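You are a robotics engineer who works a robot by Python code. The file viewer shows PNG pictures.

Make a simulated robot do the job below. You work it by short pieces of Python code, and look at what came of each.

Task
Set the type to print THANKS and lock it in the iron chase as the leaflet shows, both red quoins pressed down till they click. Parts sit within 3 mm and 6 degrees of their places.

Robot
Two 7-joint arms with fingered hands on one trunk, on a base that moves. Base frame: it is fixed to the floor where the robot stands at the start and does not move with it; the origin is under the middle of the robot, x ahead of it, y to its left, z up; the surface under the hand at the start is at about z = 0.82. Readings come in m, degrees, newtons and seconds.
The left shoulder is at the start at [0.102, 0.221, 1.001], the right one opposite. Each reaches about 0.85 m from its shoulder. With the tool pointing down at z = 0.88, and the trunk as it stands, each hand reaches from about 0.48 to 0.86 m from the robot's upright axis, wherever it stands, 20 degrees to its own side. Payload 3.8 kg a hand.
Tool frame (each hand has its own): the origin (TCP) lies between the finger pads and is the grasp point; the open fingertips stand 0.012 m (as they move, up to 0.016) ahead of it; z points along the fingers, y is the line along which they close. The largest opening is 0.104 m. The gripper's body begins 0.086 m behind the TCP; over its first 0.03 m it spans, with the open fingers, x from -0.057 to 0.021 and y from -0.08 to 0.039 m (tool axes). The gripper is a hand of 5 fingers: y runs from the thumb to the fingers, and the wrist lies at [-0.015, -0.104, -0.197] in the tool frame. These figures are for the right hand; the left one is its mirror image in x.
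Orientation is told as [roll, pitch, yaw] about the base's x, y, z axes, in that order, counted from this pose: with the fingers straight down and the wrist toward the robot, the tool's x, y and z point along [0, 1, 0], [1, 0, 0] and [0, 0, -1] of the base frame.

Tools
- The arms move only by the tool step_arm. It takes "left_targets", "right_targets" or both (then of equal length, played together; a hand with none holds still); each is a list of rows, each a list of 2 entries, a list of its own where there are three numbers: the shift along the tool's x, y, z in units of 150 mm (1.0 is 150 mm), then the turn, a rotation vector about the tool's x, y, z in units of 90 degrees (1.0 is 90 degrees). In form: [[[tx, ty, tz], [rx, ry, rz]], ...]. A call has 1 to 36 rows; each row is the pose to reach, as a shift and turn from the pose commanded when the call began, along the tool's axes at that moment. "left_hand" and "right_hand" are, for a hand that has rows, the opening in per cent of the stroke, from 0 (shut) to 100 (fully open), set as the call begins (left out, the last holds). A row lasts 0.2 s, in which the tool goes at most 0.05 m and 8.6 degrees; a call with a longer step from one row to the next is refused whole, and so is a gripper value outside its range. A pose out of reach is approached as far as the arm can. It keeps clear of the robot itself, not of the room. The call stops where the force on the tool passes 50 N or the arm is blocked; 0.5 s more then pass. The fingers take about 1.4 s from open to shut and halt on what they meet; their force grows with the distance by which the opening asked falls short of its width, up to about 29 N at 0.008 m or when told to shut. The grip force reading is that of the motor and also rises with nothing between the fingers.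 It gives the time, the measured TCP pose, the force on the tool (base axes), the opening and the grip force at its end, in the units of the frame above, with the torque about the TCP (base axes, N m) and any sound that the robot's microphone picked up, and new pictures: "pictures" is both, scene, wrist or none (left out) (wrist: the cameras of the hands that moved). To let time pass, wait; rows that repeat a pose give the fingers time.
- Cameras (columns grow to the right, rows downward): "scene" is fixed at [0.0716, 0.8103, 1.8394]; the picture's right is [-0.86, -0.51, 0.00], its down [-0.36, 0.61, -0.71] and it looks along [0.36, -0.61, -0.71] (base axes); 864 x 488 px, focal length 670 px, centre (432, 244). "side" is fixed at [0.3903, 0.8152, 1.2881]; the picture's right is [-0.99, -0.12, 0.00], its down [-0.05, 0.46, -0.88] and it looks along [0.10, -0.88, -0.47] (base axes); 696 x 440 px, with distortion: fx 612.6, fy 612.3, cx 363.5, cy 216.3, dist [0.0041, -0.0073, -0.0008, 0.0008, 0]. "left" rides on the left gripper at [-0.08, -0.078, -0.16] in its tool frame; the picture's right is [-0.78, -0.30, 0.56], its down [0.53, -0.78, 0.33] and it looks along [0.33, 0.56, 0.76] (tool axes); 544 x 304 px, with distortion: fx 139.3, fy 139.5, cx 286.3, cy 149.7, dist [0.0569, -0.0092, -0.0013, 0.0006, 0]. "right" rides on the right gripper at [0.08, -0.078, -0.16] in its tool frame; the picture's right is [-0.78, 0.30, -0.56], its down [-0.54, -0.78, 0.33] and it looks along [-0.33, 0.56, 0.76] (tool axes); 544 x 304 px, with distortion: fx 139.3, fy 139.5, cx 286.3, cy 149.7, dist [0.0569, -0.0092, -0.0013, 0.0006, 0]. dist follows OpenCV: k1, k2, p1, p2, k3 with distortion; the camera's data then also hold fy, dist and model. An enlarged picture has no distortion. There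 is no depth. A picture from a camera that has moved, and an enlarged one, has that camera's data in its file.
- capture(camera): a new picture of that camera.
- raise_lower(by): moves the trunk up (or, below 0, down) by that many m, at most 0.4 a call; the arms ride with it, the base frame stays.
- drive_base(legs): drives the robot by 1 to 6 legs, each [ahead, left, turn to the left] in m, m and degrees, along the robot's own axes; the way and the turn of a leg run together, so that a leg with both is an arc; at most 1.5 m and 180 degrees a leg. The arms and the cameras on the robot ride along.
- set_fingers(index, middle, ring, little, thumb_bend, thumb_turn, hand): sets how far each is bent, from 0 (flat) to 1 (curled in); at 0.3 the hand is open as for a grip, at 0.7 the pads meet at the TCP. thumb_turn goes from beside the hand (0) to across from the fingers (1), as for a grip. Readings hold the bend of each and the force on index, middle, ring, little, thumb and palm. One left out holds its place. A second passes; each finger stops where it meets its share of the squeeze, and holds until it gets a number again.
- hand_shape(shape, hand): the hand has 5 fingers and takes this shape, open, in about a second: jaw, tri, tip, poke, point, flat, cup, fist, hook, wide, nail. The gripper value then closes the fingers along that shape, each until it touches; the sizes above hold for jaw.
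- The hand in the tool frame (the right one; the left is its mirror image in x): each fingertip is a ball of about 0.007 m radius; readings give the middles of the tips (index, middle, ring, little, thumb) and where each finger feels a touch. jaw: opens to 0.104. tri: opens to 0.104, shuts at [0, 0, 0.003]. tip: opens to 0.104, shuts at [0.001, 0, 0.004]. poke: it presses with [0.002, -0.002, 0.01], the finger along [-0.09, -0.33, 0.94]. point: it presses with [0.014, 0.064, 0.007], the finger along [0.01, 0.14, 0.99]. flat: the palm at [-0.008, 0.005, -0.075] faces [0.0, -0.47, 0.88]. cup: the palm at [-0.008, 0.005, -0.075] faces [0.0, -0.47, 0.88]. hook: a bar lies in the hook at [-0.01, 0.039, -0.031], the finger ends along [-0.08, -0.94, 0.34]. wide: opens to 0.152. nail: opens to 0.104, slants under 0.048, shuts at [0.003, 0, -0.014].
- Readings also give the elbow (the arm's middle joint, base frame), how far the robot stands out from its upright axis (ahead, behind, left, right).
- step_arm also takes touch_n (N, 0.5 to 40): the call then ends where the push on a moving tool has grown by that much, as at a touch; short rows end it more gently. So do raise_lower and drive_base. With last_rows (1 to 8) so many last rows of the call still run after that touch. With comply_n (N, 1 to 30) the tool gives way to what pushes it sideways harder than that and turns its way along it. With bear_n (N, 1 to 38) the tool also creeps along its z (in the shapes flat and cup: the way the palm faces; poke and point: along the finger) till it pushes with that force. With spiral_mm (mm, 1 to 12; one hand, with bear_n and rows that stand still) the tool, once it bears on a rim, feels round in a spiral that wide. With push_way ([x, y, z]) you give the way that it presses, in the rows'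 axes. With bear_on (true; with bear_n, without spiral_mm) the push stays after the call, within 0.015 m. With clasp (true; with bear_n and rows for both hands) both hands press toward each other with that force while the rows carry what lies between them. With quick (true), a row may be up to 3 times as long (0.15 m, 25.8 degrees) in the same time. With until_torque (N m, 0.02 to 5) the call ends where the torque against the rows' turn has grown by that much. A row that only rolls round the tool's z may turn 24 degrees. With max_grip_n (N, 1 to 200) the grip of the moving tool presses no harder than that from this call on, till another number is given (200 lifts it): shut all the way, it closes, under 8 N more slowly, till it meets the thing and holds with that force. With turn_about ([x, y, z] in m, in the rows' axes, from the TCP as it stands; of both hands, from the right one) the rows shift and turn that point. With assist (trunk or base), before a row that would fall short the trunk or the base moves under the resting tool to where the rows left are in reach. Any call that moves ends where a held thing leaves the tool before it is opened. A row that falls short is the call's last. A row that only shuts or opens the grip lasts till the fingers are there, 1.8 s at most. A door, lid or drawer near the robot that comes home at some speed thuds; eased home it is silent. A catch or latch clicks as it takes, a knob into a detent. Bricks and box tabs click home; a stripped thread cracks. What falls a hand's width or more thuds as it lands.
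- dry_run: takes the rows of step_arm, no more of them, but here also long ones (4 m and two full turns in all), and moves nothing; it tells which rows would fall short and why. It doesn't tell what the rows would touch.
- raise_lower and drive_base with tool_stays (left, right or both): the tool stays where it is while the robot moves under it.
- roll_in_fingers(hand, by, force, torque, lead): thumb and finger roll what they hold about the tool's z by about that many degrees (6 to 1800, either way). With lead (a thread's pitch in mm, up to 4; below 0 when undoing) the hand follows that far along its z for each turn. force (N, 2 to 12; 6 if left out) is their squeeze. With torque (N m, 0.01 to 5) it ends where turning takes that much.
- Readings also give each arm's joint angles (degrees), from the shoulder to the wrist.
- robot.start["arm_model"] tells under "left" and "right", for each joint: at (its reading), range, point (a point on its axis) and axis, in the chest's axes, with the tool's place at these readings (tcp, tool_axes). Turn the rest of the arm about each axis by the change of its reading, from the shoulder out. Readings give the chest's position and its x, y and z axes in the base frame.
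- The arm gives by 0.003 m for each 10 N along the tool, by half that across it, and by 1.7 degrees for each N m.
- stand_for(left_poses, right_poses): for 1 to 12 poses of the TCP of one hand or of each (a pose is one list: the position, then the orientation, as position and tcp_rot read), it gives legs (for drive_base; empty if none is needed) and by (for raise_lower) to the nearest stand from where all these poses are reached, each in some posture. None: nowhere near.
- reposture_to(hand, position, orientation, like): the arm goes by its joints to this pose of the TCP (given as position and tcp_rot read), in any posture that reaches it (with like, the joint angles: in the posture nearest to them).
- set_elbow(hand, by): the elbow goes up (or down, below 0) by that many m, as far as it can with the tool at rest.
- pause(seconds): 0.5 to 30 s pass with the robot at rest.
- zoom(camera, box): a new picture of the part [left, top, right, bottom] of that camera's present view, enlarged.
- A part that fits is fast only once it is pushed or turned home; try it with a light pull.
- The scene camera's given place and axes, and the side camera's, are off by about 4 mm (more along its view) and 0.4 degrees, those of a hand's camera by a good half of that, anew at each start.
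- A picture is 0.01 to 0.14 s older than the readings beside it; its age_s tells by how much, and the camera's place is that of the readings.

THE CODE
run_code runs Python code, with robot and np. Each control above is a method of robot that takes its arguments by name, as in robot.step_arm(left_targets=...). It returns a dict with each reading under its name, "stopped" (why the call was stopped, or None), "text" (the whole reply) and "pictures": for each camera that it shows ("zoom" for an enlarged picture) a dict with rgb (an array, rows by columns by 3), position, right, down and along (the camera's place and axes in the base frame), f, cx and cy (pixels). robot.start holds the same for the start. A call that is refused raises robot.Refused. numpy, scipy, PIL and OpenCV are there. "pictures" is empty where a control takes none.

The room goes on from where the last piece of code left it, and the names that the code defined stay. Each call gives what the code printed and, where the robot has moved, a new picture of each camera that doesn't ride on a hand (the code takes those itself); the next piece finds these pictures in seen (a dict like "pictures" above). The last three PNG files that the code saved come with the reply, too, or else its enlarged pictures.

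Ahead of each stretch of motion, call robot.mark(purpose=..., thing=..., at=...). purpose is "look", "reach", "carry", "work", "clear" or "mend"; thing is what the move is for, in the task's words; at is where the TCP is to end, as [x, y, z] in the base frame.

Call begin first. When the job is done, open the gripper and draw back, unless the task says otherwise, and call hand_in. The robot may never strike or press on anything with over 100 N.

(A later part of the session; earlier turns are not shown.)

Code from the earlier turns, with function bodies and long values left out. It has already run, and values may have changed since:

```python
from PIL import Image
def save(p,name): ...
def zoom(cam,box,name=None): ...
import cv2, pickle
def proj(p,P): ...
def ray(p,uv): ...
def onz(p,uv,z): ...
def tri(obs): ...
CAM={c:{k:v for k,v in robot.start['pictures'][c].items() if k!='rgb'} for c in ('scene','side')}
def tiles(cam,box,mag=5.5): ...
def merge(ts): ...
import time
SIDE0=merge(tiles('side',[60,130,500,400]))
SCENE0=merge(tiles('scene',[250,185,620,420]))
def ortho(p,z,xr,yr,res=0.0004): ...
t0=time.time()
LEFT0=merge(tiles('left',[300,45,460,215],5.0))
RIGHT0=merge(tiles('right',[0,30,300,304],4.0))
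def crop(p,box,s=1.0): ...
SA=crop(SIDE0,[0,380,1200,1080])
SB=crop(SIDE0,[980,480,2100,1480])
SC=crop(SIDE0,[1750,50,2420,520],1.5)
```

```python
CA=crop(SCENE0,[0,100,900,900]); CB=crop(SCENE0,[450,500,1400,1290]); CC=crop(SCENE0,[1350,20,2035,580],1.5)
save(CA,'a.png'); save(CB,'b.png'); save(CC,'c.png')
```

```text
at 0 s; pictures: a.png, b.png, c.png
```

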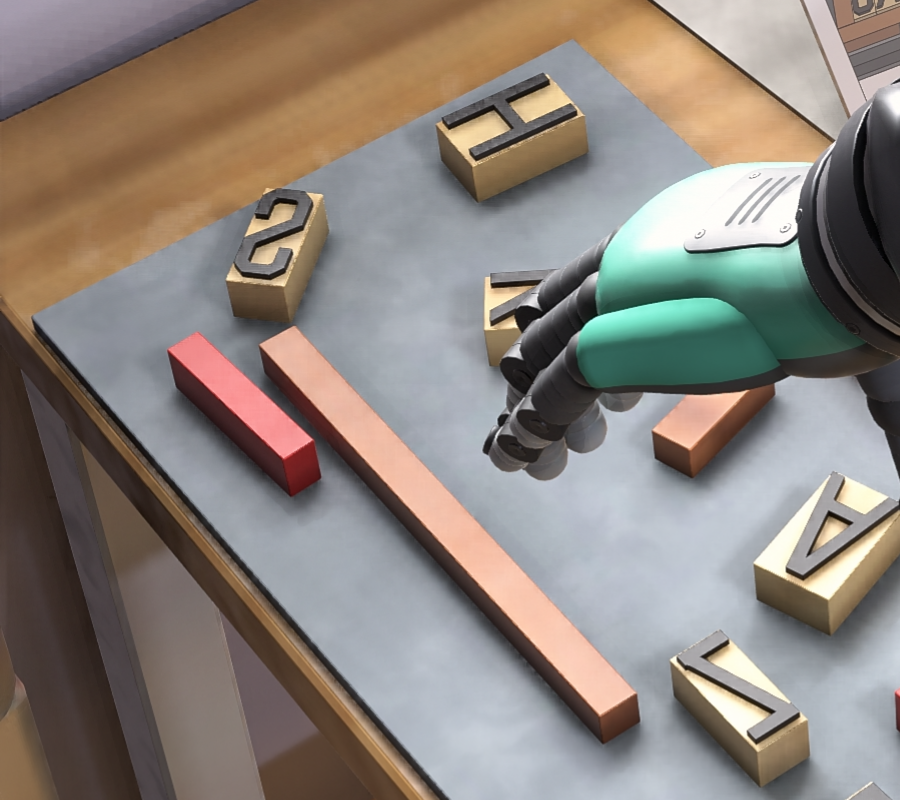

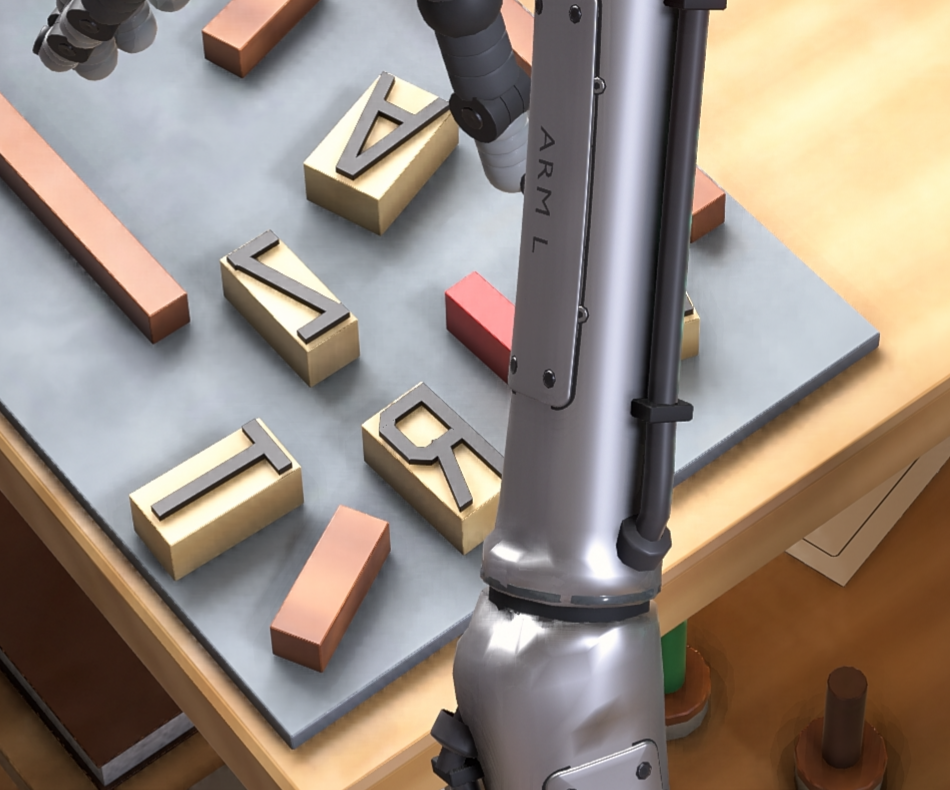

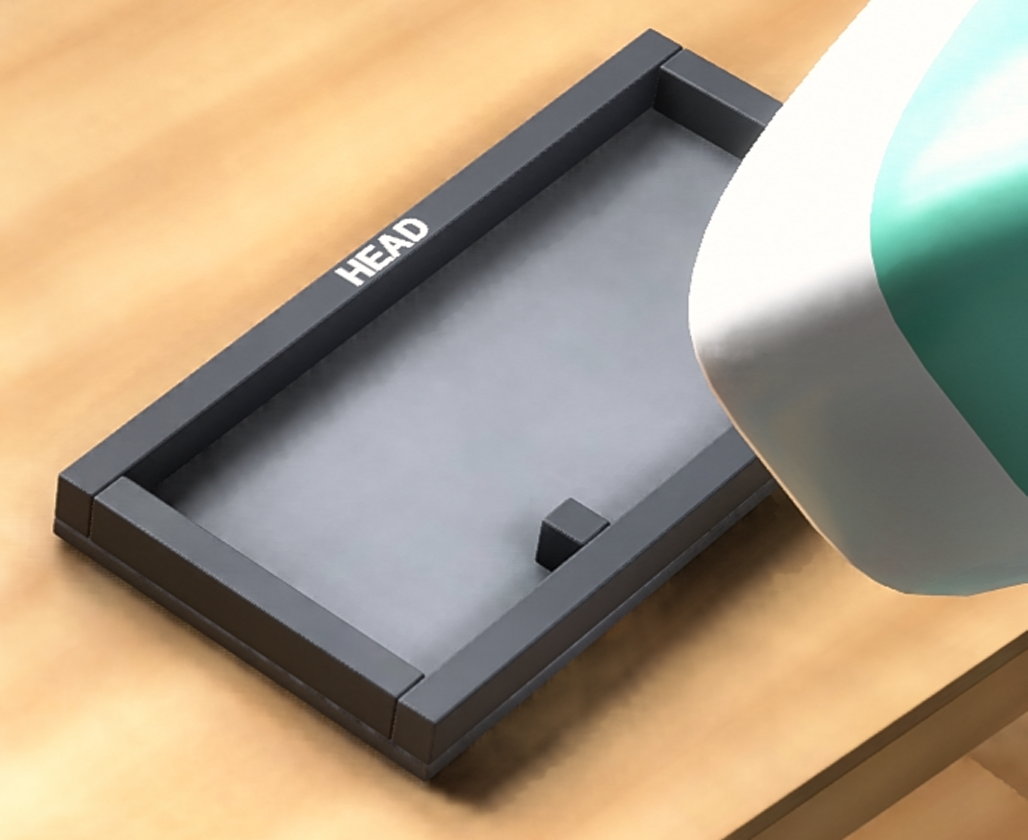

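```python
from scipy.spatial.transform import Rotation as Rot
from scipy.optimize import least_squares
V={'SA':(SA,'side'),'SB':(SB,'side'),'SC':(SC,'side'),'CA':(CA,'scene'),'CB':(CB,'scene'),'CC':(CC,'scene'),'L0':(LEFT0,'left'),'R0':(RIGHT0,'right')}
O=[ # view, obj, top pts, bottom pts
('SA','H',[(506,121),(583,145),(714,72)],[(517,181),(593,207),(722,134)]),
('SA','K',[(660,237),(690,283),(880,234),(848,191)],[(670,302),(700,349),(888,297)]),
('SA','S',[(265,321),(360,310),(372,214)],[(280,387),(385,277)]),
('SA','Q1',[(206,405),(245,378),(491,442),(453,471)],[(223,475),(469,543),(505,513)]),
('SA','B1',[(348,377),(391,349),(1137,582),(1098,617)],[(1103,674),(1142,637)]),
('SA','F1',[(1053,230),(1116,234),(1054,333),(987,328)],[(993,379),(1059,384),(1121,283)]),
('SB','B2',[(54,50),(86,27),(810,208),(784,236)],[(59,98)]),
('SB','A',[(242,307),(370,315),(412,207)],[(247,375),(373,383),(415,272)]),
('SB','N',[(631,289),(780,372),(878,316)],[(632,357),(781,442),(876,385)]),
('SB','Q2',[(527,377),(553,347),(749,393),(727,424)],[(529,448),(727,497),(748,464)]),
('SB','Z',[(188,428),(379,484),(427,435)],[(195,497),(384,556),(430,507)]),
('SB','R',[(510,538),(724,592),(771,524)],[(513,609),(724,667),(770,597)]),
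('SB','T',[(219,709),(322,741),(455,603)],[(226,781),(327,819),(458,677)]),
('SB','F2',[(533,634),(617,634),(618,796),(527,796)],[(530,857),(619,856)]),
('SB','tray',[],[(1081,309),(624,946)]),
('CA','H',[(436,125),(473,166),(585,115)],[(441,162),(478,203),(588,150)]),
('CA','S',[(226,280),(284,288),(324,194),(265,188)],[(234,316),(291,323),(329,231)]),
('CA','K',[(484,277),(484,330)],[(490,365)]),
('CA','Q1',[(167,350),(196,332),(314,440),(284,459)],[(176,386),(292,496),(321,477)]),
('CA','B1',[(259,344),(294,326),(637,693),(600,715)],[(604,743),(640,721),(265,372)]),
('CA','F1',[(652,431),(689,449)],[(655,459),(692,478)]),
('CA','tray',[],[(572,40),(32,318)]),
('CB','A',[(304,161),(378,198),(386,72)],[(307,199),(380,235),(458,143)]),
('CB','Z',[(219,262),(306,350),(357,320)],[(224,296),(310,387),(360,356)]),
('CB','R',[(362,426),(463,517)],[(364,461),(465,555)]),
('CB','T',[(129,495),(170,545),(301,467)],[(135,529),(176,581),(304,503)]),
('CB','F2',[(339,505),(388,522),(320,644),(270,626)],[(274,654),(322,672),(390,549)]),
('CB','Q2',[(445,292),(474,271)],[(447,330)]),
('CB','B2',[(725,193)],[(724,222)]),
('CB','tray',[],[(879,333),(293,738)]),
('L0','H',[(274,95),(279,125),(369,90),(361,57)],[(287,150),(372,113)]),
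('L0','K',[(229,250),(316,257),(332,213)],[(238,270),(315,276),(334,236)]),
('L0','F1',[(293,340),(382,287),(401,307),(309,361)],[(314,373),(401,321)]),
('L0','A',[(302,458),(396,404),(435,449),(336,502)],[(342,516),(436,465)]),
('L0','N',[(452,584),(548,593),(540,714),(441,701)],[]),
('L0','Q2',[(342,593),(373,587),(410,695),(377,700)],[]),
('L0','B2',[(436,216),(471,205),(643,606),(596,614)],[]),
('L0','B1',[(120,237),(142,231),(192,522),(165,527)],[]),
('L0','F2',[(124,752),(202,702),(141,784)],[]),
('L0','tray',[],[(408,25),(745,788),(117,810)]),
('R0','tray',[],[(338,624),(1053,279),(866,41)]),
('R0','B2',[(487,479),(514,504),(886,311)],[]),
('R0','Q2',[(246,346),(403,300)],[(442,343)]),
('R0','A',[(536,281),(586,249),(682,308),(636,341)],[(641,357)]),
('R0','F1',[(719,245),(739,232),(811,283),(792,296)],[]),
('R0','T',[(78,69),(174,66)],[(283,191),(200,202)]),
('R0','R',[(26,258)],[(300,293),(129,338)]),
('R0','Q1',[(721,65),(816,50),(826,61),(729,79)],[]),
('SC','CO',[(60,457),(645,547),(390,42),(886,106)],[(59,548),(640,643)]),
('SC','CI',[(133,441),(600,515),(424,66),(826,121)],[(422,124)]),
('CC','CO',[(59,475),(435,723),(651,28)],[(53,532),(428,781)]),
('CC','CI',[(123,475),(426,677),(660,67)],[(652,107)]),
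('R0','CO',[(910,655),(720,857),(1189,898)],[]),
('R0','CI',[(910,680),(759,848),(1168,907),(1088,1099)],[]),
]
names=['H','K','S','Q1','B1','F1','B2','A','N','Q2','Z','R','T','F2','tray','CO','CI']
def corners(b):  # x,y,yaw,L,W,z0,H
    x,y,a,L,W,z0,H=b; c,s=np.cos(a),np.sin(a)
    P=[]
    for z in (z0+H,z0):
        for i,j in ((1,1),(1,-1),(-1,-1),(-1,1)):
            P.append([x+c*i*L/2-s*j*W/2,y+s*i*L/2+c*j*W/2,z])
    return np.array(P)
B={}
for n in names:
    z0=0.813; H={'B':0.016,'F':0.016,'Q':0.022,'t':0,'C':0.018}.get(n[0],0.021)
    pts=[]
    for v,o,t,b in O:
        if o==n and (v[0]=='S' or n=='tray'):
            pts+=[onz(V[v][0],u,z0+H)[:2] for u in t]+[onz(V[v][0],u,z0)[:2] for u in b]
    pts=np.array(pts)
    best=None
    for a in np.radians(np.arange(-90,90,1.)):
        R=np.array([[np.cos(a),np.sin(a)],[-np.sin(a),np.cos(a)]]); q=pts@R.T; lo,hi=q.min(0),q.max(0)
        e=np.minimum(q-lo,hi-q).sum()
        if (hi-lo)[0]>=(hi-lo)[1] and (best is None or e<best[0]): best=(e,a,R.T@((lo+hi)/2),hi-lo)
    B[n]=np.array([*best[2],best[1],*best[3],z0,H]); 
def corr(p,c):
    # c: rotvec(3) and shift(3) in the camera's own axes
    A=np.array([p['right'],p['down'],p['along']],float).T
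    U,_,Vt=np.linalg.svd(A); A=U@Vt
    A2=A@Rot.from_rotvec(c[:3]).as_matrix()
    q=dict(p); q.update(position=np.asarray(p['position'])+A@c[3:6],right=A2[:,0],down=A2[:,1],along=A2[:,2]); return q
OB=[]
for v,o,t,b in O:
    uv=proj(V[v][0],corners(B[o]))
    for lst,off in ((t,0),(b,4)):
        for u in lst:
            P=onz(V[v][0],u,corners(B[o])[off,2]); k=np.argmin(np.linalg.norm(corners(B[o])[off:off+4]-P,axis=1))+off
            OB.append([v,o,k,np.array(u,float)])
cams=['scene','side','left','right']
SIG={'scene':(np.radians(.3),.003,.005),'side':(np.radians(.3),.003,.005),'left':(np.radians(.17),.0017,.003),'right':(np.radians(.17),.0017,.003)}
def unpack(x):
    C={c:x[6*i:6*i+6] for i,c in enumerate(cams)}; zt=x[24]; Bx={}
    for i,n in enumerate(names):
        v=x[27+6*i:33+6*i]; Bx[n]=np.array([*v[:5],zt,v[5]])
    Bx['tray'][6]=0
    Bx['CO'][5]=x[25]; Bx['CI'][5]=x[26]; Bx['CI'][6]=Bx['CO'][5]+Bx['CO'][6]-x[26]; Bx['CI'][:3]=Bx['CO'][:3]
    return C,Bx
def res(x):
    C,Bx=unpack(x); Pv={v:corr(V[v][0],C[V[v][1]]) for v in V}; cs={n:corners(Bx[n]) for n in Bx}
    r=[(proj(Pv[v],cs[o][k])-u)/1.5 for v,o,k,u in OB]
    pr=[C[c]/np.array([SIG[c][0]]*3+[SIG[c][1]]*2+[SIG[c][2]]) for c in cams]
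    return np.concatenate(r+pr+[(x-x0)*0.01])
x0=np.concatenate([np.zeros(24),[0.813,0.808,0.814]]+[B[n][[0,1,2,3,4,6]] for n in names])
for it in range(2):
    sol=least_squares(res,x0 if it==0 else sol.x,loss='soft_l1',x_scale=0.001)
    C,Bx=unpack(sol.x)
    for ob in OB:
        v,o,k,u=ob; uv=proj(corr(V[v][0],C[V[v][1]]),corners(Bx[o])); off=4*(k//4); ob[2]=off+np.argmin(np.linalg.norm(uv[off:off+4]-u,axis=1))
r=res(sol.x)[:2*len(OB)].reshape(-1,2)*1.5
print('rms',np.sqrt((r**2).mean()))
for ob,e in zip(OB,r):
    if np.linalg.norm(e)>3.5: print(ob,e)
for c in cams: print(c,np.degrees(C[c][:3]),C[c][3:]*1000)
for n in names: b=Bx[n]; print(n,b[:2],round(np.degrees(b[2]),1),b[3:5]*1000,round(b[5],4),round(b[6]*1000,1))
```

```text
rms 1.1424002574141858
['SB', 'T', np.int64(1), array([219., 709.])] [ 0.4998 -4.2842]
['L0', 'H', np.int64(0), array([279., 125.])] [1.3032 3.6479]
['L0', 'K', np.int64(3), array([316., 257.])] [-4.5297 -1.9403]
['L0', 'N', np.int64(3), array([441., 701.])] [ 0.5692 -7.2954]
['L0', 'Q2', np.int64(2), array([410., 695.])] [-0.3531 -4.6858]
['L0', 'Q2', np.int64(3), array([377., 700.])] [-0.5629 -4.3928]
['R0', 'tray', np.int64(6), array([338., 624.])] [-7.2358 -0.4131]
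['R0', 'F1', np.int64(3), array([792., 296.])] [1.8412 3.1783]
['R0', 'Q1', np.int64(2), array([729.,  79.])] [6.1145 1.2022]
['SC', 'CI', np.int64(3), array([826., 121.])] [ 0.7583 -3.7092]
['R0', 'CI', np.int64(3), array([1088., 1099.])] [-1.7881 -7.9075]
scene [ 0.1315 -0.2947  0.0394] [-0.3436  3.5652 -3.9519]
side [0.1339 0.039  0.2974] [-0.8466 -1.4835  0.498 ]
left [-0.2357  0.0171  0.0195] [ 0.8783 -4.3703 -1.6825]
right [-0.0631 -0.0562 -0.0488] [-2.319   0.1494 -1.2269]
H [0.7856 0.0104] 66.6 [50.1499 29.3623] 0.8283 19.6
K [0.7133 0.0817] 36.5 [50.293  27.4774] 0.8283 19.5
S [0.8237 0.1092] -68.0 [50.3829 22.6298] 0.8283 19.4
Q1 [0.7822 0.1802] -15.9 [74.3357 12.8649] 0.8283 20.4
B1 [0.6886 0.1842] -19.9 [223.2534  14.8971] 0.8283 15.2
F1 [0.6356 0.0892] 86.7 [50.0114 17.3293] 0.8283 15.3
B2 [0.5528 0.0519] -19.8 [222.9976  15.0845] 0.8283 15.1
A [0.5607 0.1247] -91.1 [49.9749 31.1359] 0.8283 19.6
N [0.4547 0.1354] -38.8 [50.5199 33.3656] 0.8283 19.9
Q2 [0.4779 0.1734] -16.3 [50.0257 13.3775] 0.8283 20.2
Z [0.5501 0.199 ] -19.6 [50.1591 20.8219] 0.8283 19.7
R [0.4704 0.2277] -16.5 [49.9714 25.8604] 0.8283 19.7
T [0.5267 0.2757] 68.1 [49.9799 24.608 ] 0.8283 19.7
F2 [0.477  0.2839] -82.4 [50.1383 17.5441] 0.8283 15.4
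tray [0.6333 0.1373] -19.8 [457.1029 248.86  ] 0.8283 0.0
CO [ 0.3718 -0.2187] 75.7 [248.4307 121.422 ] 0.8223 21.0
CI [ 0.3718 -0.2187] 75.7 [225.8476  97.958 ] 0.8282 15.1
at 0 s; pictures: none, as the robot has not moved
```

```python
pz=zoom('side',[304,100,364,156]); save(pz,'a.png'); print(pz['f'])
pc=zoom('scene',[478,122,534,182]); save(pc,'b.png'); print(pc['f'])
```

```text
4823.6
5452.5
at 0 s; pictures: a.png, b.png
```

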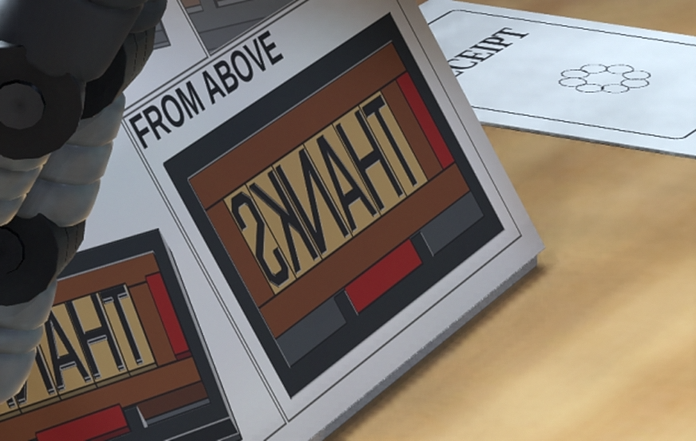

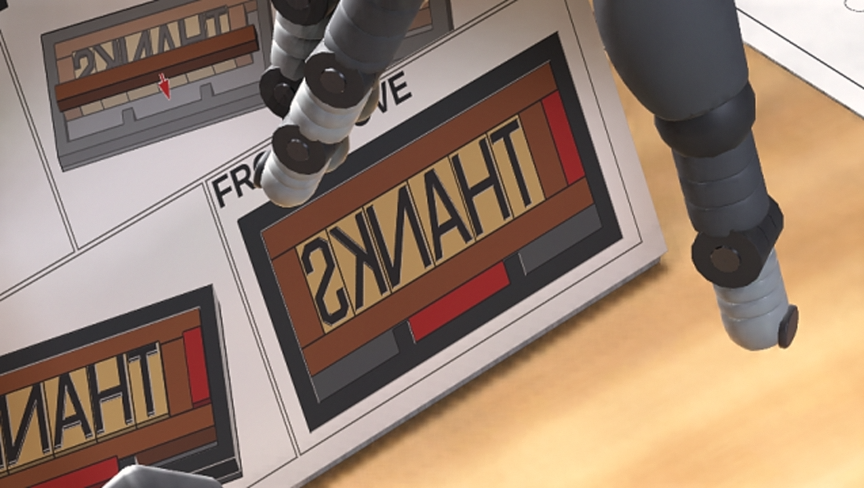

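```python
s=5.0; Lc,Wc=248.4,121.4; m=10
dst=np.float32([[m,m],[m+Lc,m],[m+Lc,m+Wc],[m,m+Wc]])*s
ims=[]
for p,src in ((pc,[(237,219),(558,31),(622,237),(310,433)]),(pz,[(162,163),(390,12),(504,230),(291,398)])):
    Hm=cv2.getPerspectiveTransform(np.float32(src),dst)
    im=cv2.warpPerspective(p['rgb'],Hm,(int((Lc+2*m)*s),int((Wc+2*m)*s)),flags=cv2.INTER_CUBIC)
    ims.append((255*(im/255.)**0.65).astype(np.uint8))
Image.fromarray(ims[0]).save('a.png'); Image.fromarray(ims[1]).save('b.png')
```

```text
at 0 s; pictures: a.png, b.png
```

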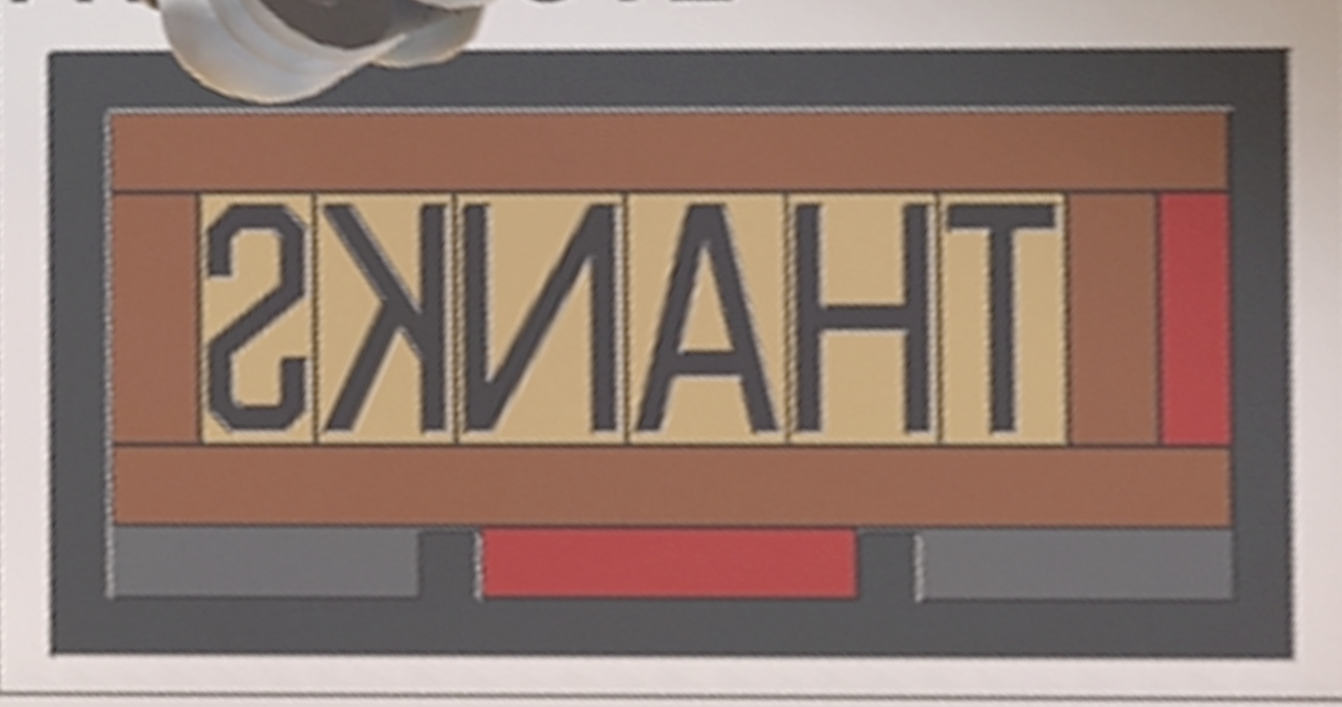

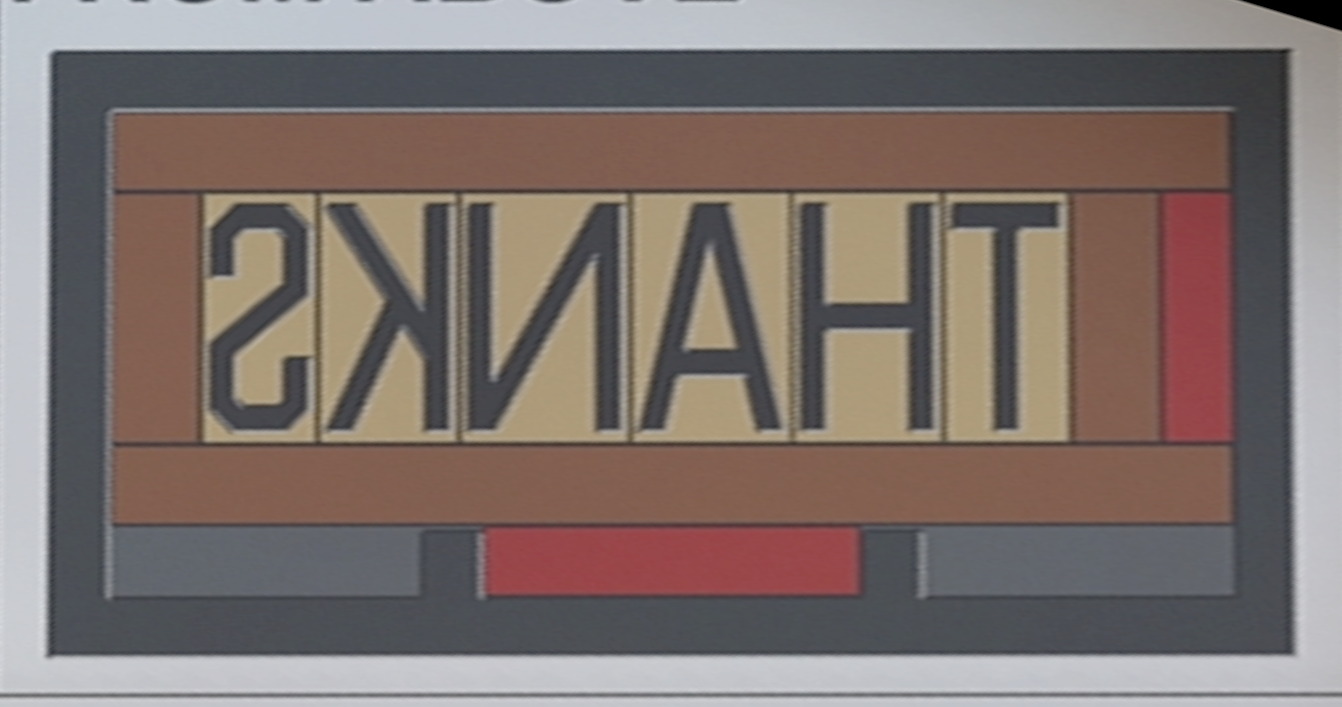

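```python
AM=robot.start['arm_model']
R0=np.array([[0,1,0],[1,0,0],[0,0,-1]],float).T
def Rrpy(rpy): return Rot.from_euler('xyz',rpy,degrees=True).as_matrix()@R0
def rpy_of(R): return Rot.from_matrix(R@R0.T).as_euler('xyz',degrees=True)
def fk(h,q,full=False):
    m=AM[h]; R=np.eye(3); t=np.zeros(3); pts=[]; axs=[]
    for i in range(7):
        p=np.array(m['point'][i]); a=np.array(m['axis'][i]); a=a/np.linalg.norm(a)
        pts.append(R@p+t); axs.append(R@a)
        Ri=Rot.from_rotvec(a*np.radians(q[i]-m['at'][i])).as_matrix()
        t=R@(p-Ri@p)+t; R=R@Ri
    P=R@np.array(m['tcp'])+t; Rt=R@np.array(m['tool_axes']).T
    return (P,Rt,np.array(pts),np.array(axs)) if full else (P,Rt)
for h in ('left','right'):
    for y in range(-180,181,30):
        out=[]
        for P in ([0.372,-0.219,0.85],[0.55,0.12,0.85],[0.8,0.1,0.85]):
            try:
                r=robot.stand_for(**{h+'_poses':[P+[0,0,y]]}); out.append((r.get('legs'),r.get('by')))
            except Exception as e: out.append(str(e))
        print(h,y,out)
print(r['text'])
```

```text
left -180 [([[0.0, -0.15, 0.0]], 0.0), ([[0.075, 0.0, 0.0]], 0.0), ([[0.15, 0.075, 0.0], [0.0, 0.0, -60.0]], 0.1)]
left -150 [([[0.0, -0.075, 0.0]], 0.0), ([[0.075, 0.0, 0.0]], 0.0), ([[0.15, 0.075, 0.0], [0.0, 0.0, -30.0]], 0.0)]
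left -120 [([[0.0, -0.075, 0.0]], 0.0), ([], -0.1), ([[0.15, 0.075, 0.0], [0.0, 0.0, -30.0]], 0.0)]
left -90 [([], -0.1), ([], 0.0), ([[0.15, 0.075, 0.0], [0.0, 0.0, -30.0]], 0.0)]
left -60 [([], 0.0), ([], 0.0), ([[0.15, 0.075, 0.0], [0.0, 0.0, -15.0]], 0.0)]
left -30 [([], 0.0), ([], 0.0), ([[0.075, 0.0, 0.0], [0.0, 0.0, -15.0]], 0.0)]
left 0 [([], 0.0), ([], 0.0), ([[0.075, 0.0, 0.0], [0.0, 0.0, -15.0]], 0.0)]
left 30 [([[0.0, -0.075, 0.0]], 0.0), ([], 0.0), ([[0.075, 0.0, 0.0], [0.0, 0.0, -15.0]], 0.0)]
left 60 [([[0.0, -0.075, 0.0]], 0.0), ([], 0.0), ([[0.15, 0.075, 0.0], [0.0, 0.0, -15.0]], 0.0)]
left 90 [([[0.0, -0.15, 0.0]], 0.0), ([], 0.0), ([[0.15, 0.075, 0.0], [0.0, 0.0, -30.0]], 0.0)]
left 120 [([[0.0, -0.075, 0.0], [0.0, 0.0, -15.0]], 0.0), ([[0.075, 0.0, 0.0]], 0.0), ([[0.15, 0.075, 0.0], [0.0, 0.0, -60.0]], 0.1)]
left 150 [([[0.0, -0.075, 0.0], [0.0, 0.0, -15.0]], 0.0), ([[0.075, 0.0, 0.0]], 0.0), ([[0.15, 0.075, 0.0], [0.0, 0.0, -60.0]], 0.1)]
left 180 [([[0.0, -0.15, 0.0]], 0.0), ([[0.075, 0.0, 0.0]], 0.0), ([[0.15, 0.075, 0.0], [0.0, 0.0, -60.0]], 0.1)]
right -180 [([], 0.0), ([[0.075, 0.075, 0.0], [0.0, 0.0, 15.0]], 0.0), ([[0.15, 0.15, 0.0], [0.0, 0.0, 60.0]], 0.0)]
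right -150 [([], 0.0), ([[0.15, 0.15, 0.0]], 0.0), ([[0.15, 0.15, 0.0], [0.0, 0.0, 60.0]], 0.0)]
right -120 [([], 0.0), ([[0.075, 0.075, 0.0], [0.0, 0.0, 15.0]], 0.0), ([[0.15, 0.15, 0.0], [0.0, 0.0, 60.0]], 0.0)]
right -90 [([], 0.0), ([[0.075, 0.15, 0.0]], 0.0), ([[0.075, 0.075, 0.0], [0.0, 0.0, 60.0]], 0.0)]
right -60 [([], -0.1), ([[0.075, 0.075, 0.0]], 0.0), ([[0.075, 0.15, 0.0], [0.0, 0.0, 30.0]], 0.0)]
right -30 [([[-0.075, 0.0, 0.0]], 0.0), ([[0.075, 0.0, 0.0]], 0.0), ([[0.15, 0.15, 0.0]], 0.0)]
right 0 [([], 0.2), ([], 0.0), ([[0.15, 0.15, 0.0]], 0.0)]
right 30 [([[-0.075, 0.0, 0.0]], 0.0), ([], 0.0), ([[0.15, 0.15, 0.0]], 0.0)]
right 60 [([], 0.0), ([], 0.0), ([[0.075, 0.075, 0.0], [0.0, 0.0, 30.0]], 0.0)]
right 90 [([], 0.0), ([[0.075, 0.0, 0.0]], 0.0), ([[0.075, 0.0, 0.0], [0.0, 0.0, 60.0]], 0.0)]
right 120 [([], 0.0), ([[0.075, 0.075, 0.0]], 0.0), ([[0.15, 0.15, 0.0], [0.0, 0.0, 60.0]], 0.0)]
right 150 [([], 0.0), ([[0.075, 0.15, 0.0]], 0.0), ([[0.15, 0.15, 0.0], [0.0, 0.0, 60.0]], 0.0)]
right 180 [([], 0.0), ([[0.075, 0.075, 0.0], [0.0, 0.0, 15.0]], 0.0), ([[0.15, 0.15, 0.0], [0.0, 0.0, 60.0]], 0.0)]
legs: [[0.15, 0.15, 0.0], [0.0, 0.0, 60.0]]
by: 0.0
at 0 s; pictures: scene, side
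```

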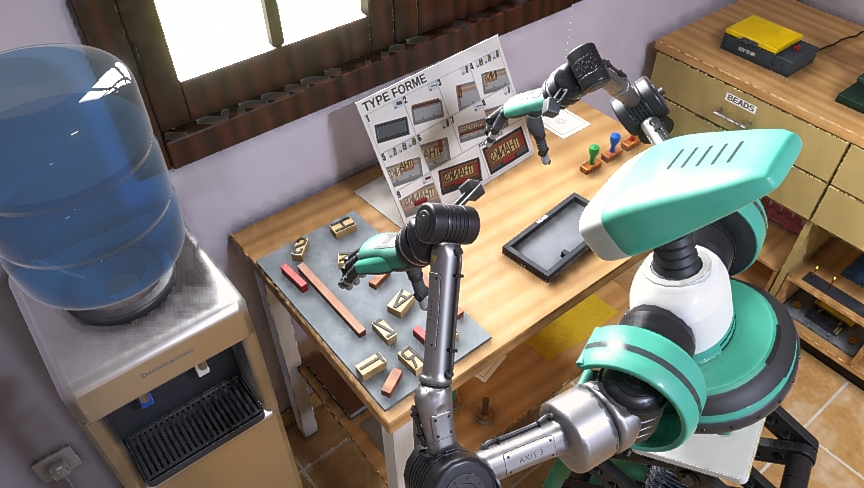

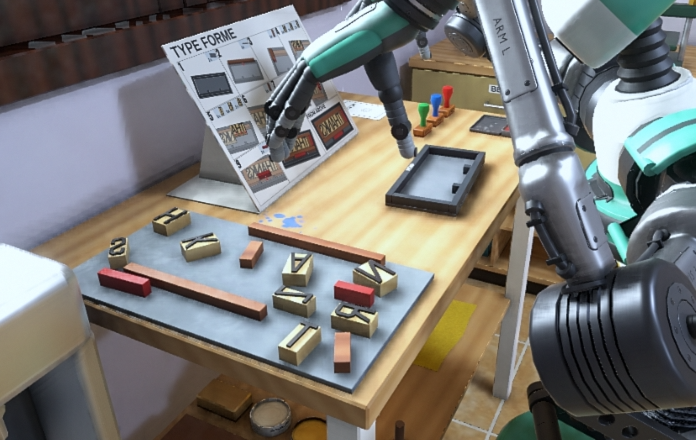

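```python
def skew(a): return np.array([[0,-a[2],a[1]],[a[2],0,-a[0]],[-a[1],a[0],0]])
KM={}
for h in ('left','right'):
    m=AM[h]; ax=np.array(m['axis']); ax/=np.linalg.norm(ax,axis=1)[:,None]
    Ta=np.array(m['tool_axes']).T; U,_,Vt=np.linalg.svd(Ta)
    KM[h]=dict(p=np.array(m['point']),a=ax,K=np.array([skew(a) for a in ax]),at=np.radians(m['at']),lim=np.radians(m['range']),tcp=np.array(m['tcp']),Rt=U@Vt)
def fkb(h,Q):
    m=KM[h]; n=len(Q); R=np.tile(np.eye(3),(n,1,1)); t=np.zeros((n,3)); pts=np.zeros((n,7,3)); axs=np.zeros((n,7,3))
    for i in range(7):
        pts[:,i]=R@m['p'][i]+t; axs[:,i]=R@m['a'][i]
        d=(Q[:,i]-m['at'][i])[:,None,None]; K=m['K'][i]
        Ri=np.eye(3)+np.sin(d)*K+(1-np.cos(d))*(K@K)
        t=np.einsum('nij,nj->ni',R,m['p'][i]-Ri@m['p'][i])+t; R=R@Ri
    return R@m['tcp']+t,R@m['Rt'],pts,axs
def ikb(h,P,R,Q,iters=60,margin=2):
    m=KM[h]; lo=m['lim'][:,0]+np.radians(margin); hi=m['lim'][:,1]-np.radians(margin); Q=np.clip(Q,lo,hi)
    for it in range(iters+1):
        p,r,pts,axs=fkb(h,Q)
        e=np.concatenate([P-p,0.3*Rot.from_matrix(R@r.transpose(0,2,1)).as_rotvec()],1)
        if it==iters: break
        J=np.concatenate([np.cross(axs,p[:,None]-pts),0.3*axs],2).transpose(0,2,1)
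        for k in range(2):
            dq=np.einsum('nji,nj->ni',J,np.linalg.solve(J@J.transpose(0,2,1)+2e-4*np.eye(6),e[...,None])[...,0])
            bl=((Q<=lo+1e-9)&(dq<0))|((Q>=hi-1e-9)&(dq>0)); J=J*(~bl)[:,None,:]
        dq*=np.minimum(1,0.4/(np.abs(dq).max(1,keepdims=True)+1e-9)); Q=np.clip(Q+dq,lo,hi)
    return Q,np.linalg.norm(e,axis=1),pts
CH0=(np.array(robot.start['chest position']),np.array(robot.start['chest axes']).T)
def chest(bx,by,hd,dz=0):
    Rz=Rot.from_euler('z',hd,degrees=True).as_matrix(); return Rz@CH0[0]+[bx,by,dz],Rz@CH0[1]
rng=np.random.default_rng(0)
def yawset(h,ch,P,yaws,ns=10):
    c,Rc=ch; Ps=np.repeat([Rc.T@(np.array(P)-c)],len(yaws)*ns,0); Rs=np.repeat([Rc.T@Rrpy([0,0,y]) for y in yaws],ns,0)
    Q0=KM[h]['at']+rng.normal(0,0.5,(len(Ps),7)); Q0[:,5]=np.radians(-90); Q0[:,4]=np.radians(80)
    Q,e,pts=ikb(h,Ps,Rs,Q0)
    el=(pts[:,3]@Rc.T+c)
    ok=(e<5e-4)&(Q[:,5]<0)&(el[:,2]>0.9)
    return ok.reshape(len(yaws),ns).any(1)
yaws=np.arange(-180,181,15)
da,db=np.array([np.cos(np.radians(-19.8)),np.sin(np.radians(-19.8))]),np.array([np.cos(np.radians(70.2)),np.sin(np.radians(70.2))])
pts={'chaseL':[0.393,-0.12],'chaseR':[0.35,-0.32],'S':Bx['S'][:2],'H':Bx['H'][:2],'K':Bx['K'][:2],'Q1':Bx['Q1'][:2],'A':Bx['A'][:2],'N':Bx['N'][:2],'T':Bx['T'][:2],'F2':Bx['F2'][:2]}
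def table(st):
    print('stand',st,' yaw -180..180, 15 a step')
    for n,p in pts.items():
        print('%7s'%n,*[h[0]+' '+''.join(('#' if o else '.') if y!=0 else ('O' if o else '|') for o,y in zip(yawset(h,chest(*st),[*p,0.85],yaws),yaws)) for h in ('left','right')])
table((0,0,0,0)); table((*(0.15*db),-20,0)); table((*(0.15*db),-20,0.1))
```

```text
stand (0, 0, 0, 0)  yaw -180..180, 15 a step
 chaseL l ############O#####..##### r #####.####..|....########
 chaseR l .....####...|............ r ###.##......|..##########
      S l ............|............ r ............|............
      H l ..........##O#........... r ............O#...........
      K l .......#####O#####....... r ..........##O####........
     Q1 l .........###O###......... r ............|............
      A l ############O#########.## r ........####O#########...
      N l ############O########.### r ##......####O############
      T l ############O#########.## r ............|.#####......
     F2 l ############O########.### r ............|.######.....
stand (np.float64(0.050810688036793686), np.float64(0.14113211534313383), -20, 0)  yaw -180..180, 15 a step
 chaseL l ############O####...##### r #########...|..##########
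 chaseR l .....###....|............ r #.######...#O############
      S l .......#####O####........ r ............|............
      H l ......######O###......... r ............O#...........
      K l ..##########O#######..... r ..........##O####........
     Q1 l .....#######O#######..... r ............|............
      A l ############O######.##### r ........####O#########...
      N l #######.....|.####...#### r ###...######O############
      T l #########...|...###.##### r ............|#######.....
     F2 l #######.....|.....#.##### r ............|########....
stand (np.float64(0.050810688036793686), np.float64(0.14113211534313383), -20, 0.1)  yaw -180..180, 15 a step
 chaseL l ############O###....#.### r ###..####...|..##########
 chaseR l .....###....|............ r ##.#####..##O############
      S l .......#####O####........ r ............|............
      H l ......######O###......... r ............O............
      K l ..##########O#######..... r ..........##O####........
     Q1 l .....#######O#######..... r ............|............
      A l ############O######.##### r ........####O#########...
      N l #######.....|.#####.##### r ###....#####O############
      T l #########...|...##..##### r ............|#######.....
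     F2 l #######.....|.......##### r ............|########....
at 0 s; pictures: none, as the robot has not moved
```

```python
HD=np.degrees(Bx['CO'][2])-90
def cpos(u,v):  # chase coords in mm: u to the right, v toward HEAD
    a=np.radians(HD); return Bx['CO'][:2]+np.array([np.cos(a),np.sin(a)])*v/1000+np.array([np.sin(a),-np.cos(a)])*u/1000
UV={'Bh':(0,40.5),'Fl':(-103,7.4),'S':(-82.5,7.4),'K':(-56.8,7.4),'N':(-25.5,7.4),'A':(7.6,7.4),'H':(38.9,7.4),'T':(66.9,7.4),'Fr':(88.7,7.4),'Bf':(0,-26),'Q2':(104.9,7.4),'Q1':(0,-41.3)}
JOBS={'B2':('Bh',[-109.8,70.2]),'F2':('Fl',[-82.4,97.6]),'S':('S',[-68,112]),'K':('K',[36.5]),'N':('N',[-38.8,141.2]),'A':('A',[88.9]),'H':('H',[66.6,-113.4]),'T':('T',[-111.9]),'F1':('Fr',[86.7,-93.3]),'B1':('Bf',[-109.9,70.1]),'Q2':('Q2',[-16.3]),'Q1':('Q1',[-105.9,74.1])}
def Ry(t): return Rot.from_euler('y',t,degrees=True).as_matrix()
def feas(h,ch,poses,ns=5):
    c,Rc=ch; Ps=np.repeat([Rc.T@(np.array(P)-c) for P,R in poses],ns,0); Rs=np.repeat([Rc.T@R for P,R in poses],ns,0)
    Q0=KM[h]['at']+rng.normal(0,0.45,(len(Ps),7)); Q0[:,5]=np.radians(-90); Q0[:,4]=np.radians(80)
    Q,e,pts=ikb(h,Ps,Rs,Q0,iters=40,margin=3)
    el=(pts[:,3]@Rc.T+c)
    ok=(e<5e-4)&(Q[:,5]<0)&(el[:,2]>0.9)&(Q[:,3]>np.radians(20))&(Q[:,4]>0)
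    return ok.reshape(len(poses),ns).any(1)
def evalstand(st,tilts=(0,),hands=('left','right')):
    ch=chest(*st); out={n:[] for n in JOBS}
    for h in hands:
        poses=[];keys=[]
        for n,(pl,ys) in JOBS.items():
            for y in ys:
                for t in tilts:
                    poses+=[([*Bx[n][:2],0.855],Rrpy([0,0,y])@Ry(t)),([*cpos(*UV[pl]),0.86],Rrpy([0,0,HD])@Ry(t))]; keys.append((n,h[0],round(y),t))
        ok=feas(h,ch,poses).reshape(-1,2).all(1)
        for k,o in zip(keys,ok):
            if o: out[k[0]].append(k[1:])
    return out
t0=time.time(); RES={}
for b in (0,0.05,0.1,0.15,0.2,0.25):
    for hd in (-50,-35,-20,-5,10,25):
        for a in (0,):
            st=(*(a*da+b*db),hd,0); o=evalstand(st); RES[(a,b,hd)]=o
            print(a,b,hd,sum(bool(v) for v in o.values()),'missing',[n for n in o if not o[n]])
print(time.time()-t0)
```

```text
0 0 -50 4 missing ['F2', 'S', 'K', 'N', 'A', 'B1', 'Q2', 'Q1']
0 0 -35 9 missing ['F2', 'S', 'Q2']
0 0 -20 10 missing ['S', 'Q2']
0 0 -5 7 missing ['S', 'H', 'F1', 'Q2', 'Q1']
0 0 10 3 missing ['B2', 'S', 'A', 'H', 'T', 'F1', 'B1', 'Q2', 'Q1']
0 0 25 1 missing ['B2', 'S', 'K', 'N', 'A', 'H', 'T', 'F1', 'B1', 'Q2', 'Q1']
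0 0.05 -50 7 missing ['F2', 'S', 'K', 'N', 'Q2']
0 0.05 -35 10 missing ['N', 'Q2']
0 0.05 -20 10 missing ['H', 'Q2']
0 0.05 -5 6 missing ['S', 'H', 'T', 'F1', 'Q2', 'Q1']
0 0.05 10 1 missing ['B2', 'S', 'K', 'N', 'A', 'H', 'T', 'F1', 'B1', 'Q2', 'Q1']
0 0.05 25 0 missing ['B2', 'F2', 'S', 'K', 'N', 'A', 'H', 'T', 'F1', 'B1', 'Q2', 'Q1']
0 0.1 -50 10 missing ['F2', 'Q2']
0 0.1 -35 11 missing ['Q2']
0 0.1 -20 8 missing ['H', 'T', 'F1', 'Q2']
0 0.1 -5 2 missing ['B2', 'S', 'N', 'A', 'H', 'T', 'F1', 'B1', 'Q2', 'Q1']
0 0.1 10 0 missing ['B2', 'F2', 'S', 'K', 'N', 'A', 'H', 'T', 'F1', 'B1', 'Q2', 'Q1']
0 0.1 25 0 missing ['B2', 'F2', 'S', 'K', 'N', 'A', 'H', 'T', 'F1', 'B1', 'Q2', 'Q1']
0 0.15 -50 9 missing ['F2', 'T', 'Q2']
0 0.15 -35 10 missing ['F2', 'Q2']
0 0.15 -20 9 missing ['H', 'T', 'Q1']
0 0.15 -5 1 missing ['B2', 'S', 'K', 'N', 'A', 'H', 'T', 'F1', 'B1', 'Q2', 'Q1']
0 0.15 10 0 missing ['B2', 'F2', 'S', 'K', 'N', 'A', 'H', 'T', 'F1', 'B1', 'Q2', 'Q1']
0 0.15 25 0 missing ['B2', 'F2', 'S', 'K', 'N', 'A', 'H', 'T', 'F1', 'B1', 'Q2', 'Q1']
0 0.2 -50 9 missing ['F2', 'A', 'Q2']
0 0.2 -35 9 missing ['F2', 'T', 'F1']
0 0.2 -20 6 missing ['N', 'A', 'H', 'T', 'B1', 'Q1']
0 0.2 -5 2 missing ['B2', 'F2', 'S', 'K', 'N', 'A', 'H', 'T', 'B1', 'Q1']
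0 0.2 10 0 missing ['B2', 'F2', 'S', 'K', 'N', 'A', 'H', 'T', 'F1', 'B1', 'Q2', 'Q1']
0 0.2 25 0 missing ['B2', 'F2', 'S', 'K', 'N', 'A', 'H', 'T', 'F1', 'B1', 'Q2', 'Q1']
0 0.25 -50 11 missing ['F2']
0 0.25 -35 8 missing ['H', 'T', 'B1', 'Q1']
0 0.25 -20 4 missing ['F2', 'S', 'K', 'N', 'H', 'T', 'B1', 'Q1']
0 0.25 -5 4 missing ['F2', 'S', 'K', 'N', 'A', 'T', 'B1', 'Q1']
0 0.25 10 0 missing ['B2', 'F2', 'S', 'K', 'N', 'A', 'H', 'T', 'F1', 'B1', 'Q2', 'Q1']
0 0.25 25 0 missing ['B2', 'F2', 'S', 'K', 'N', 'A', 'H', 'T', 'F1', 'B1', 'Q2', 'Q1']
15.023723363876343
at 0 s; pictures: none, as the robot has not moved
```

```python
def margin(h,ch,poses,ns=16):
    c,Rc=ch; Ps=np.repeat([Rc.T@(np.array(P)-c) for P,R in poses],ns,0); Rs=np.repeat([Rc.T@R for P,R in poses],ns,0)
    Q0=KM[h]['at']+rng.normal(0,0.5,(len(Ps),7)); Q0[:,5]=np.radians(-80); Q0[:,4]=np.radians(80)
    Q,e,pts=ikb(h,Ps,Rs,Q0,iters=40,margin=0)
    el=(pts[:,3]@Rc.T+c); lim=KM[h]['lim'].copy(); lim[3,0]=np.radians(20)
    mg=np.degrees(np.minimum(Q-lim[:,0],lim[:,1]-Q).min(1))
    ok=(e<5e-4)&(Q[:,5]<0)&(el[:,2]>0.92)&(Q[:,4]>0)
    mg=np.where(ok,mg,-9).reshape(len(poses),ns); k=mg.argmax(1); i=np.arange(len(poses))
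    return mg.max(1),np.degrees(Q.reshape(-1,ns,7)[i,k]),el.reshape(-1,ns,3)[i,k]
PL=[('B2',-109.8,'Bh',HD),('F2',-82.4,'Fl',HD),('S',-68,'S',HD),('K',36.5,'K',HD),('N',-38.8,'N',HD),('A',88.9,'A',HD),('H',66.6,'H',HD),('H',-113.4,'H',HD),('T',-111.9,'T',HD),('F1',-93.3,'Fr',HD),('B1',-109.9,'Bf',HD),('Q2',-16.3,'Q2',HD),('Q2',-106.3,'Q2',HD-90),('Q1',-105.9,'Q1',HD)]
poses=[]
for n,y,pl,y2 in PL: poses+=[([*Bx[n][:2],0.855],Rrpy([0,0,y])),([*cpos(*UV[pl]),0.86],Rrpy([0,0,y2]))]
print(' '*22,' '.join('%7s'%p[0] for p in PL))
for a in (0,0.02):
  for b in (0.05,0.075,0.1,0.125):
    for hd in (-42,-36,-30):
        mg,Q,el=margin('left',chest(*(a*da+b*db),hd,0),poses)
        print('%5.2f %6.3f %4d    '%(a,b,hd),' '.join('%3d/%3d'%tuple(m) for m in mg.reshape(-1,2)))
```

```text
B2      F2       S       K       N       A       H       H       T      F1      B1      Q2      Q2      Q1
 0.00  0.050  -42      24/ 12  -9/ -9  41/  1  23/  5  -9/ 11   9/ 12   8/  8  19/ 22  12/ 21  38/ 21  24/ 14  -9/ 22  10/ 33  17/ 13
 0.00  0.050  -36      27/  8   3/  2  37/  6  11/ 11  -9/ 11   8/ 23   7/ 22   6/ 11  21/ 23  40/ 21  22/ 12  -9/ 20  13/ 39  15/  7
 0.00  0.050  -30      30/ 23  12/  7  30/ 11  10/ 16  -9/ 22  10/ 22  12/ 15  -9/  9  26/ 22  42/ 18  19/ 17  -9/ 17  14/ 39   5/ 21
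 0.00  0.075  -42      22/ 22  -9/  1  45/  5  19/ 10  -9/ 16   5/ 21  13/ 13  23/ 11  12/ 17  35/  8  25/ 13  -9/ 18   9/ 37  19/ 12
 0.00  0.075  -36      25/ 11   2/  6  41/ 10  11/ 15  -9/  9   8/ 21  10/ 23  12/ 23  21/ 23  38/ 21  23/  8  -9/ 19  10/ 43  21/ 21
 0.00  0.075  -30      29/ 29  11/  9  35/ 15  13/ 13  -9/ 19   4/ 16   7/ 13  -9/ 21  27/ 18  41/ 15  24/ 13  -9/ 12  11/ 33  17/ 25
 0.00  0.100  -42      21/ 17  -9/  6  46/ 10  24/ 15  -9/ 18   4/ 20   4/ 13  26/ 21  13/ 22  33/ 14  29/ 20  -9/ 21   6/ 42  21/ 23
 0.00  0.100  -36      24/ 24   2/ 11  45/ 15  11/ 20  -9/  8   4/ 10  10/  8  16/ 17  22/ 21  36/ 17  26/ 13  -9/ 15   7/ 38  21/ 14
 0.00  0.100  -30      28/ 27   9/ 16  39/  7  14/ 22  -9/ 23   3/ 13  11/ 16  -9/ 12  26/ 14  39/ 10  29/ 22  -9/  7   9/ 29  24/ 21
 0.00  0.125  -42      20/ 14  -9/ 10  47/  8   8/ 12  -9/ 20   3/ 17   9/ 20  28/ 22  14/ 16  31/ 20  29/ 23  -9/ 14   3/ 42  25/ 22
 0.00  0.125  -36      24/ 19   1/ 13  48/ 16  15/ 21  -9/ 19   3/ 22  12/ 17  19/ 12  22/ 17  34/ 13  32/ 22  -9/ 10   4/ 33  26/ 22
 0.00  0.125  -30      28/ 22   5/ 15  42/ 16  14/ 24  -9/ 25   2/ 19  12/ 15  -3/ 15  23/ 10  38/  5  32/ 18  -9/  2   7/ 23  24/ 12
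 0.02  0.050  -42      20/ 17  -9/ -9  43/ -9  16/  3  -9/  5   7/ 16  13/ 21  24/ 15   9/ 10  33/ 20  26/ 10  -9/ 25   6/ 30  16/ 12
 0.02  0.050  -36      22/ 21  -9/  0  44/  4  28/  8  -9/ 14  10/  8  13/ 20  23/ 15  18/ 13  35/ 12  22/ 17  -9/ 14  10/ 36  21/ 17
 0.02  0.050  -30      26/ 27   8/  5  39/  9  20/ 13  -9/ 11   7/ 13  11/ 19  10/ 11  25/ 18  38/ 19  23/ 11  -9/ 15  11/ 39  20/ 17
 0.02  0.075  -42      18/ 18  -9/ -9  44/  3  22/  8  -9/ 13   4/  8   8/  9  27/ 21   9/ 22  31/ 18  28/ 18  -9/ 20   6/ 34  21/ 17
 0.02  0.075  -36      21/ 18  -9/  4  47/  8  15/ 13  -9/ 10   6/ 19  13/ 19  25/ 24  18/ 11  33/ 20  26/ 23  -9/ 18   6/ 40  20/ 22
 0.02  0.075  -30      25/ 21   7/  9  43/ 13  21/ 18  -9/ 17   6/ 26   7/ 17  15/ 16  26/ 18  36/ 14  26/ 19  -9/ 11   8/ 34  24/ 24
 0.02  0.100  -42      17/ 20  -9/  4  46/  8  23/  4  -9/ 19   6/ 12   9/ 21  25/ 10   9/ 21  28/ 22  29/ 20  -9/ 20   2/ 39  22/ 10
 0.02  0.100  -36      20/  7  -9/  9  45/ 13   7/ 18  -9/ 19   5/ 23   8/ 22  26/ 17  19/ 19  31/ 16  28/ 14  -9/ 14   3/ 38  25/ 20
 0.02  0.100  -30      24/ 16   6/ 14  46/  8   6/ 23  -9/ 25   2/ 16  10/ 18  18/ 17  23/ 13  35/  9  28/ 21  -9/  6   5/ 29  24/ 20
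 0.02  0.125  -42      16/ 22  -9/  6  49/ 12   2/ 18  -9/ 22   3/ 15  11/ 16  29/ 14  10/ 16  26/ 15  31/ 20  -9/ 16   0/ 42  25/ 16
 0.02  0.125  -36      19/ 24  -9/ 13  48/ 11  11/ 13  -9/ 21   0/ 19  11/ 20  27/ 20  18/ 16  29/ 12  32/ 20  -9/  9   1/ 33  25/ 16
 0.02  0.125  -30      23/ 22   2/ 18  49/ 11  17/ 26  -9/ 24   1/ 19  12/ 13  20/ 14  19/  9  33/  4  32/ 13  -9/  1   3/ 24  28/ 16
at 0 s; pictures: none, as the robot has not moved
```

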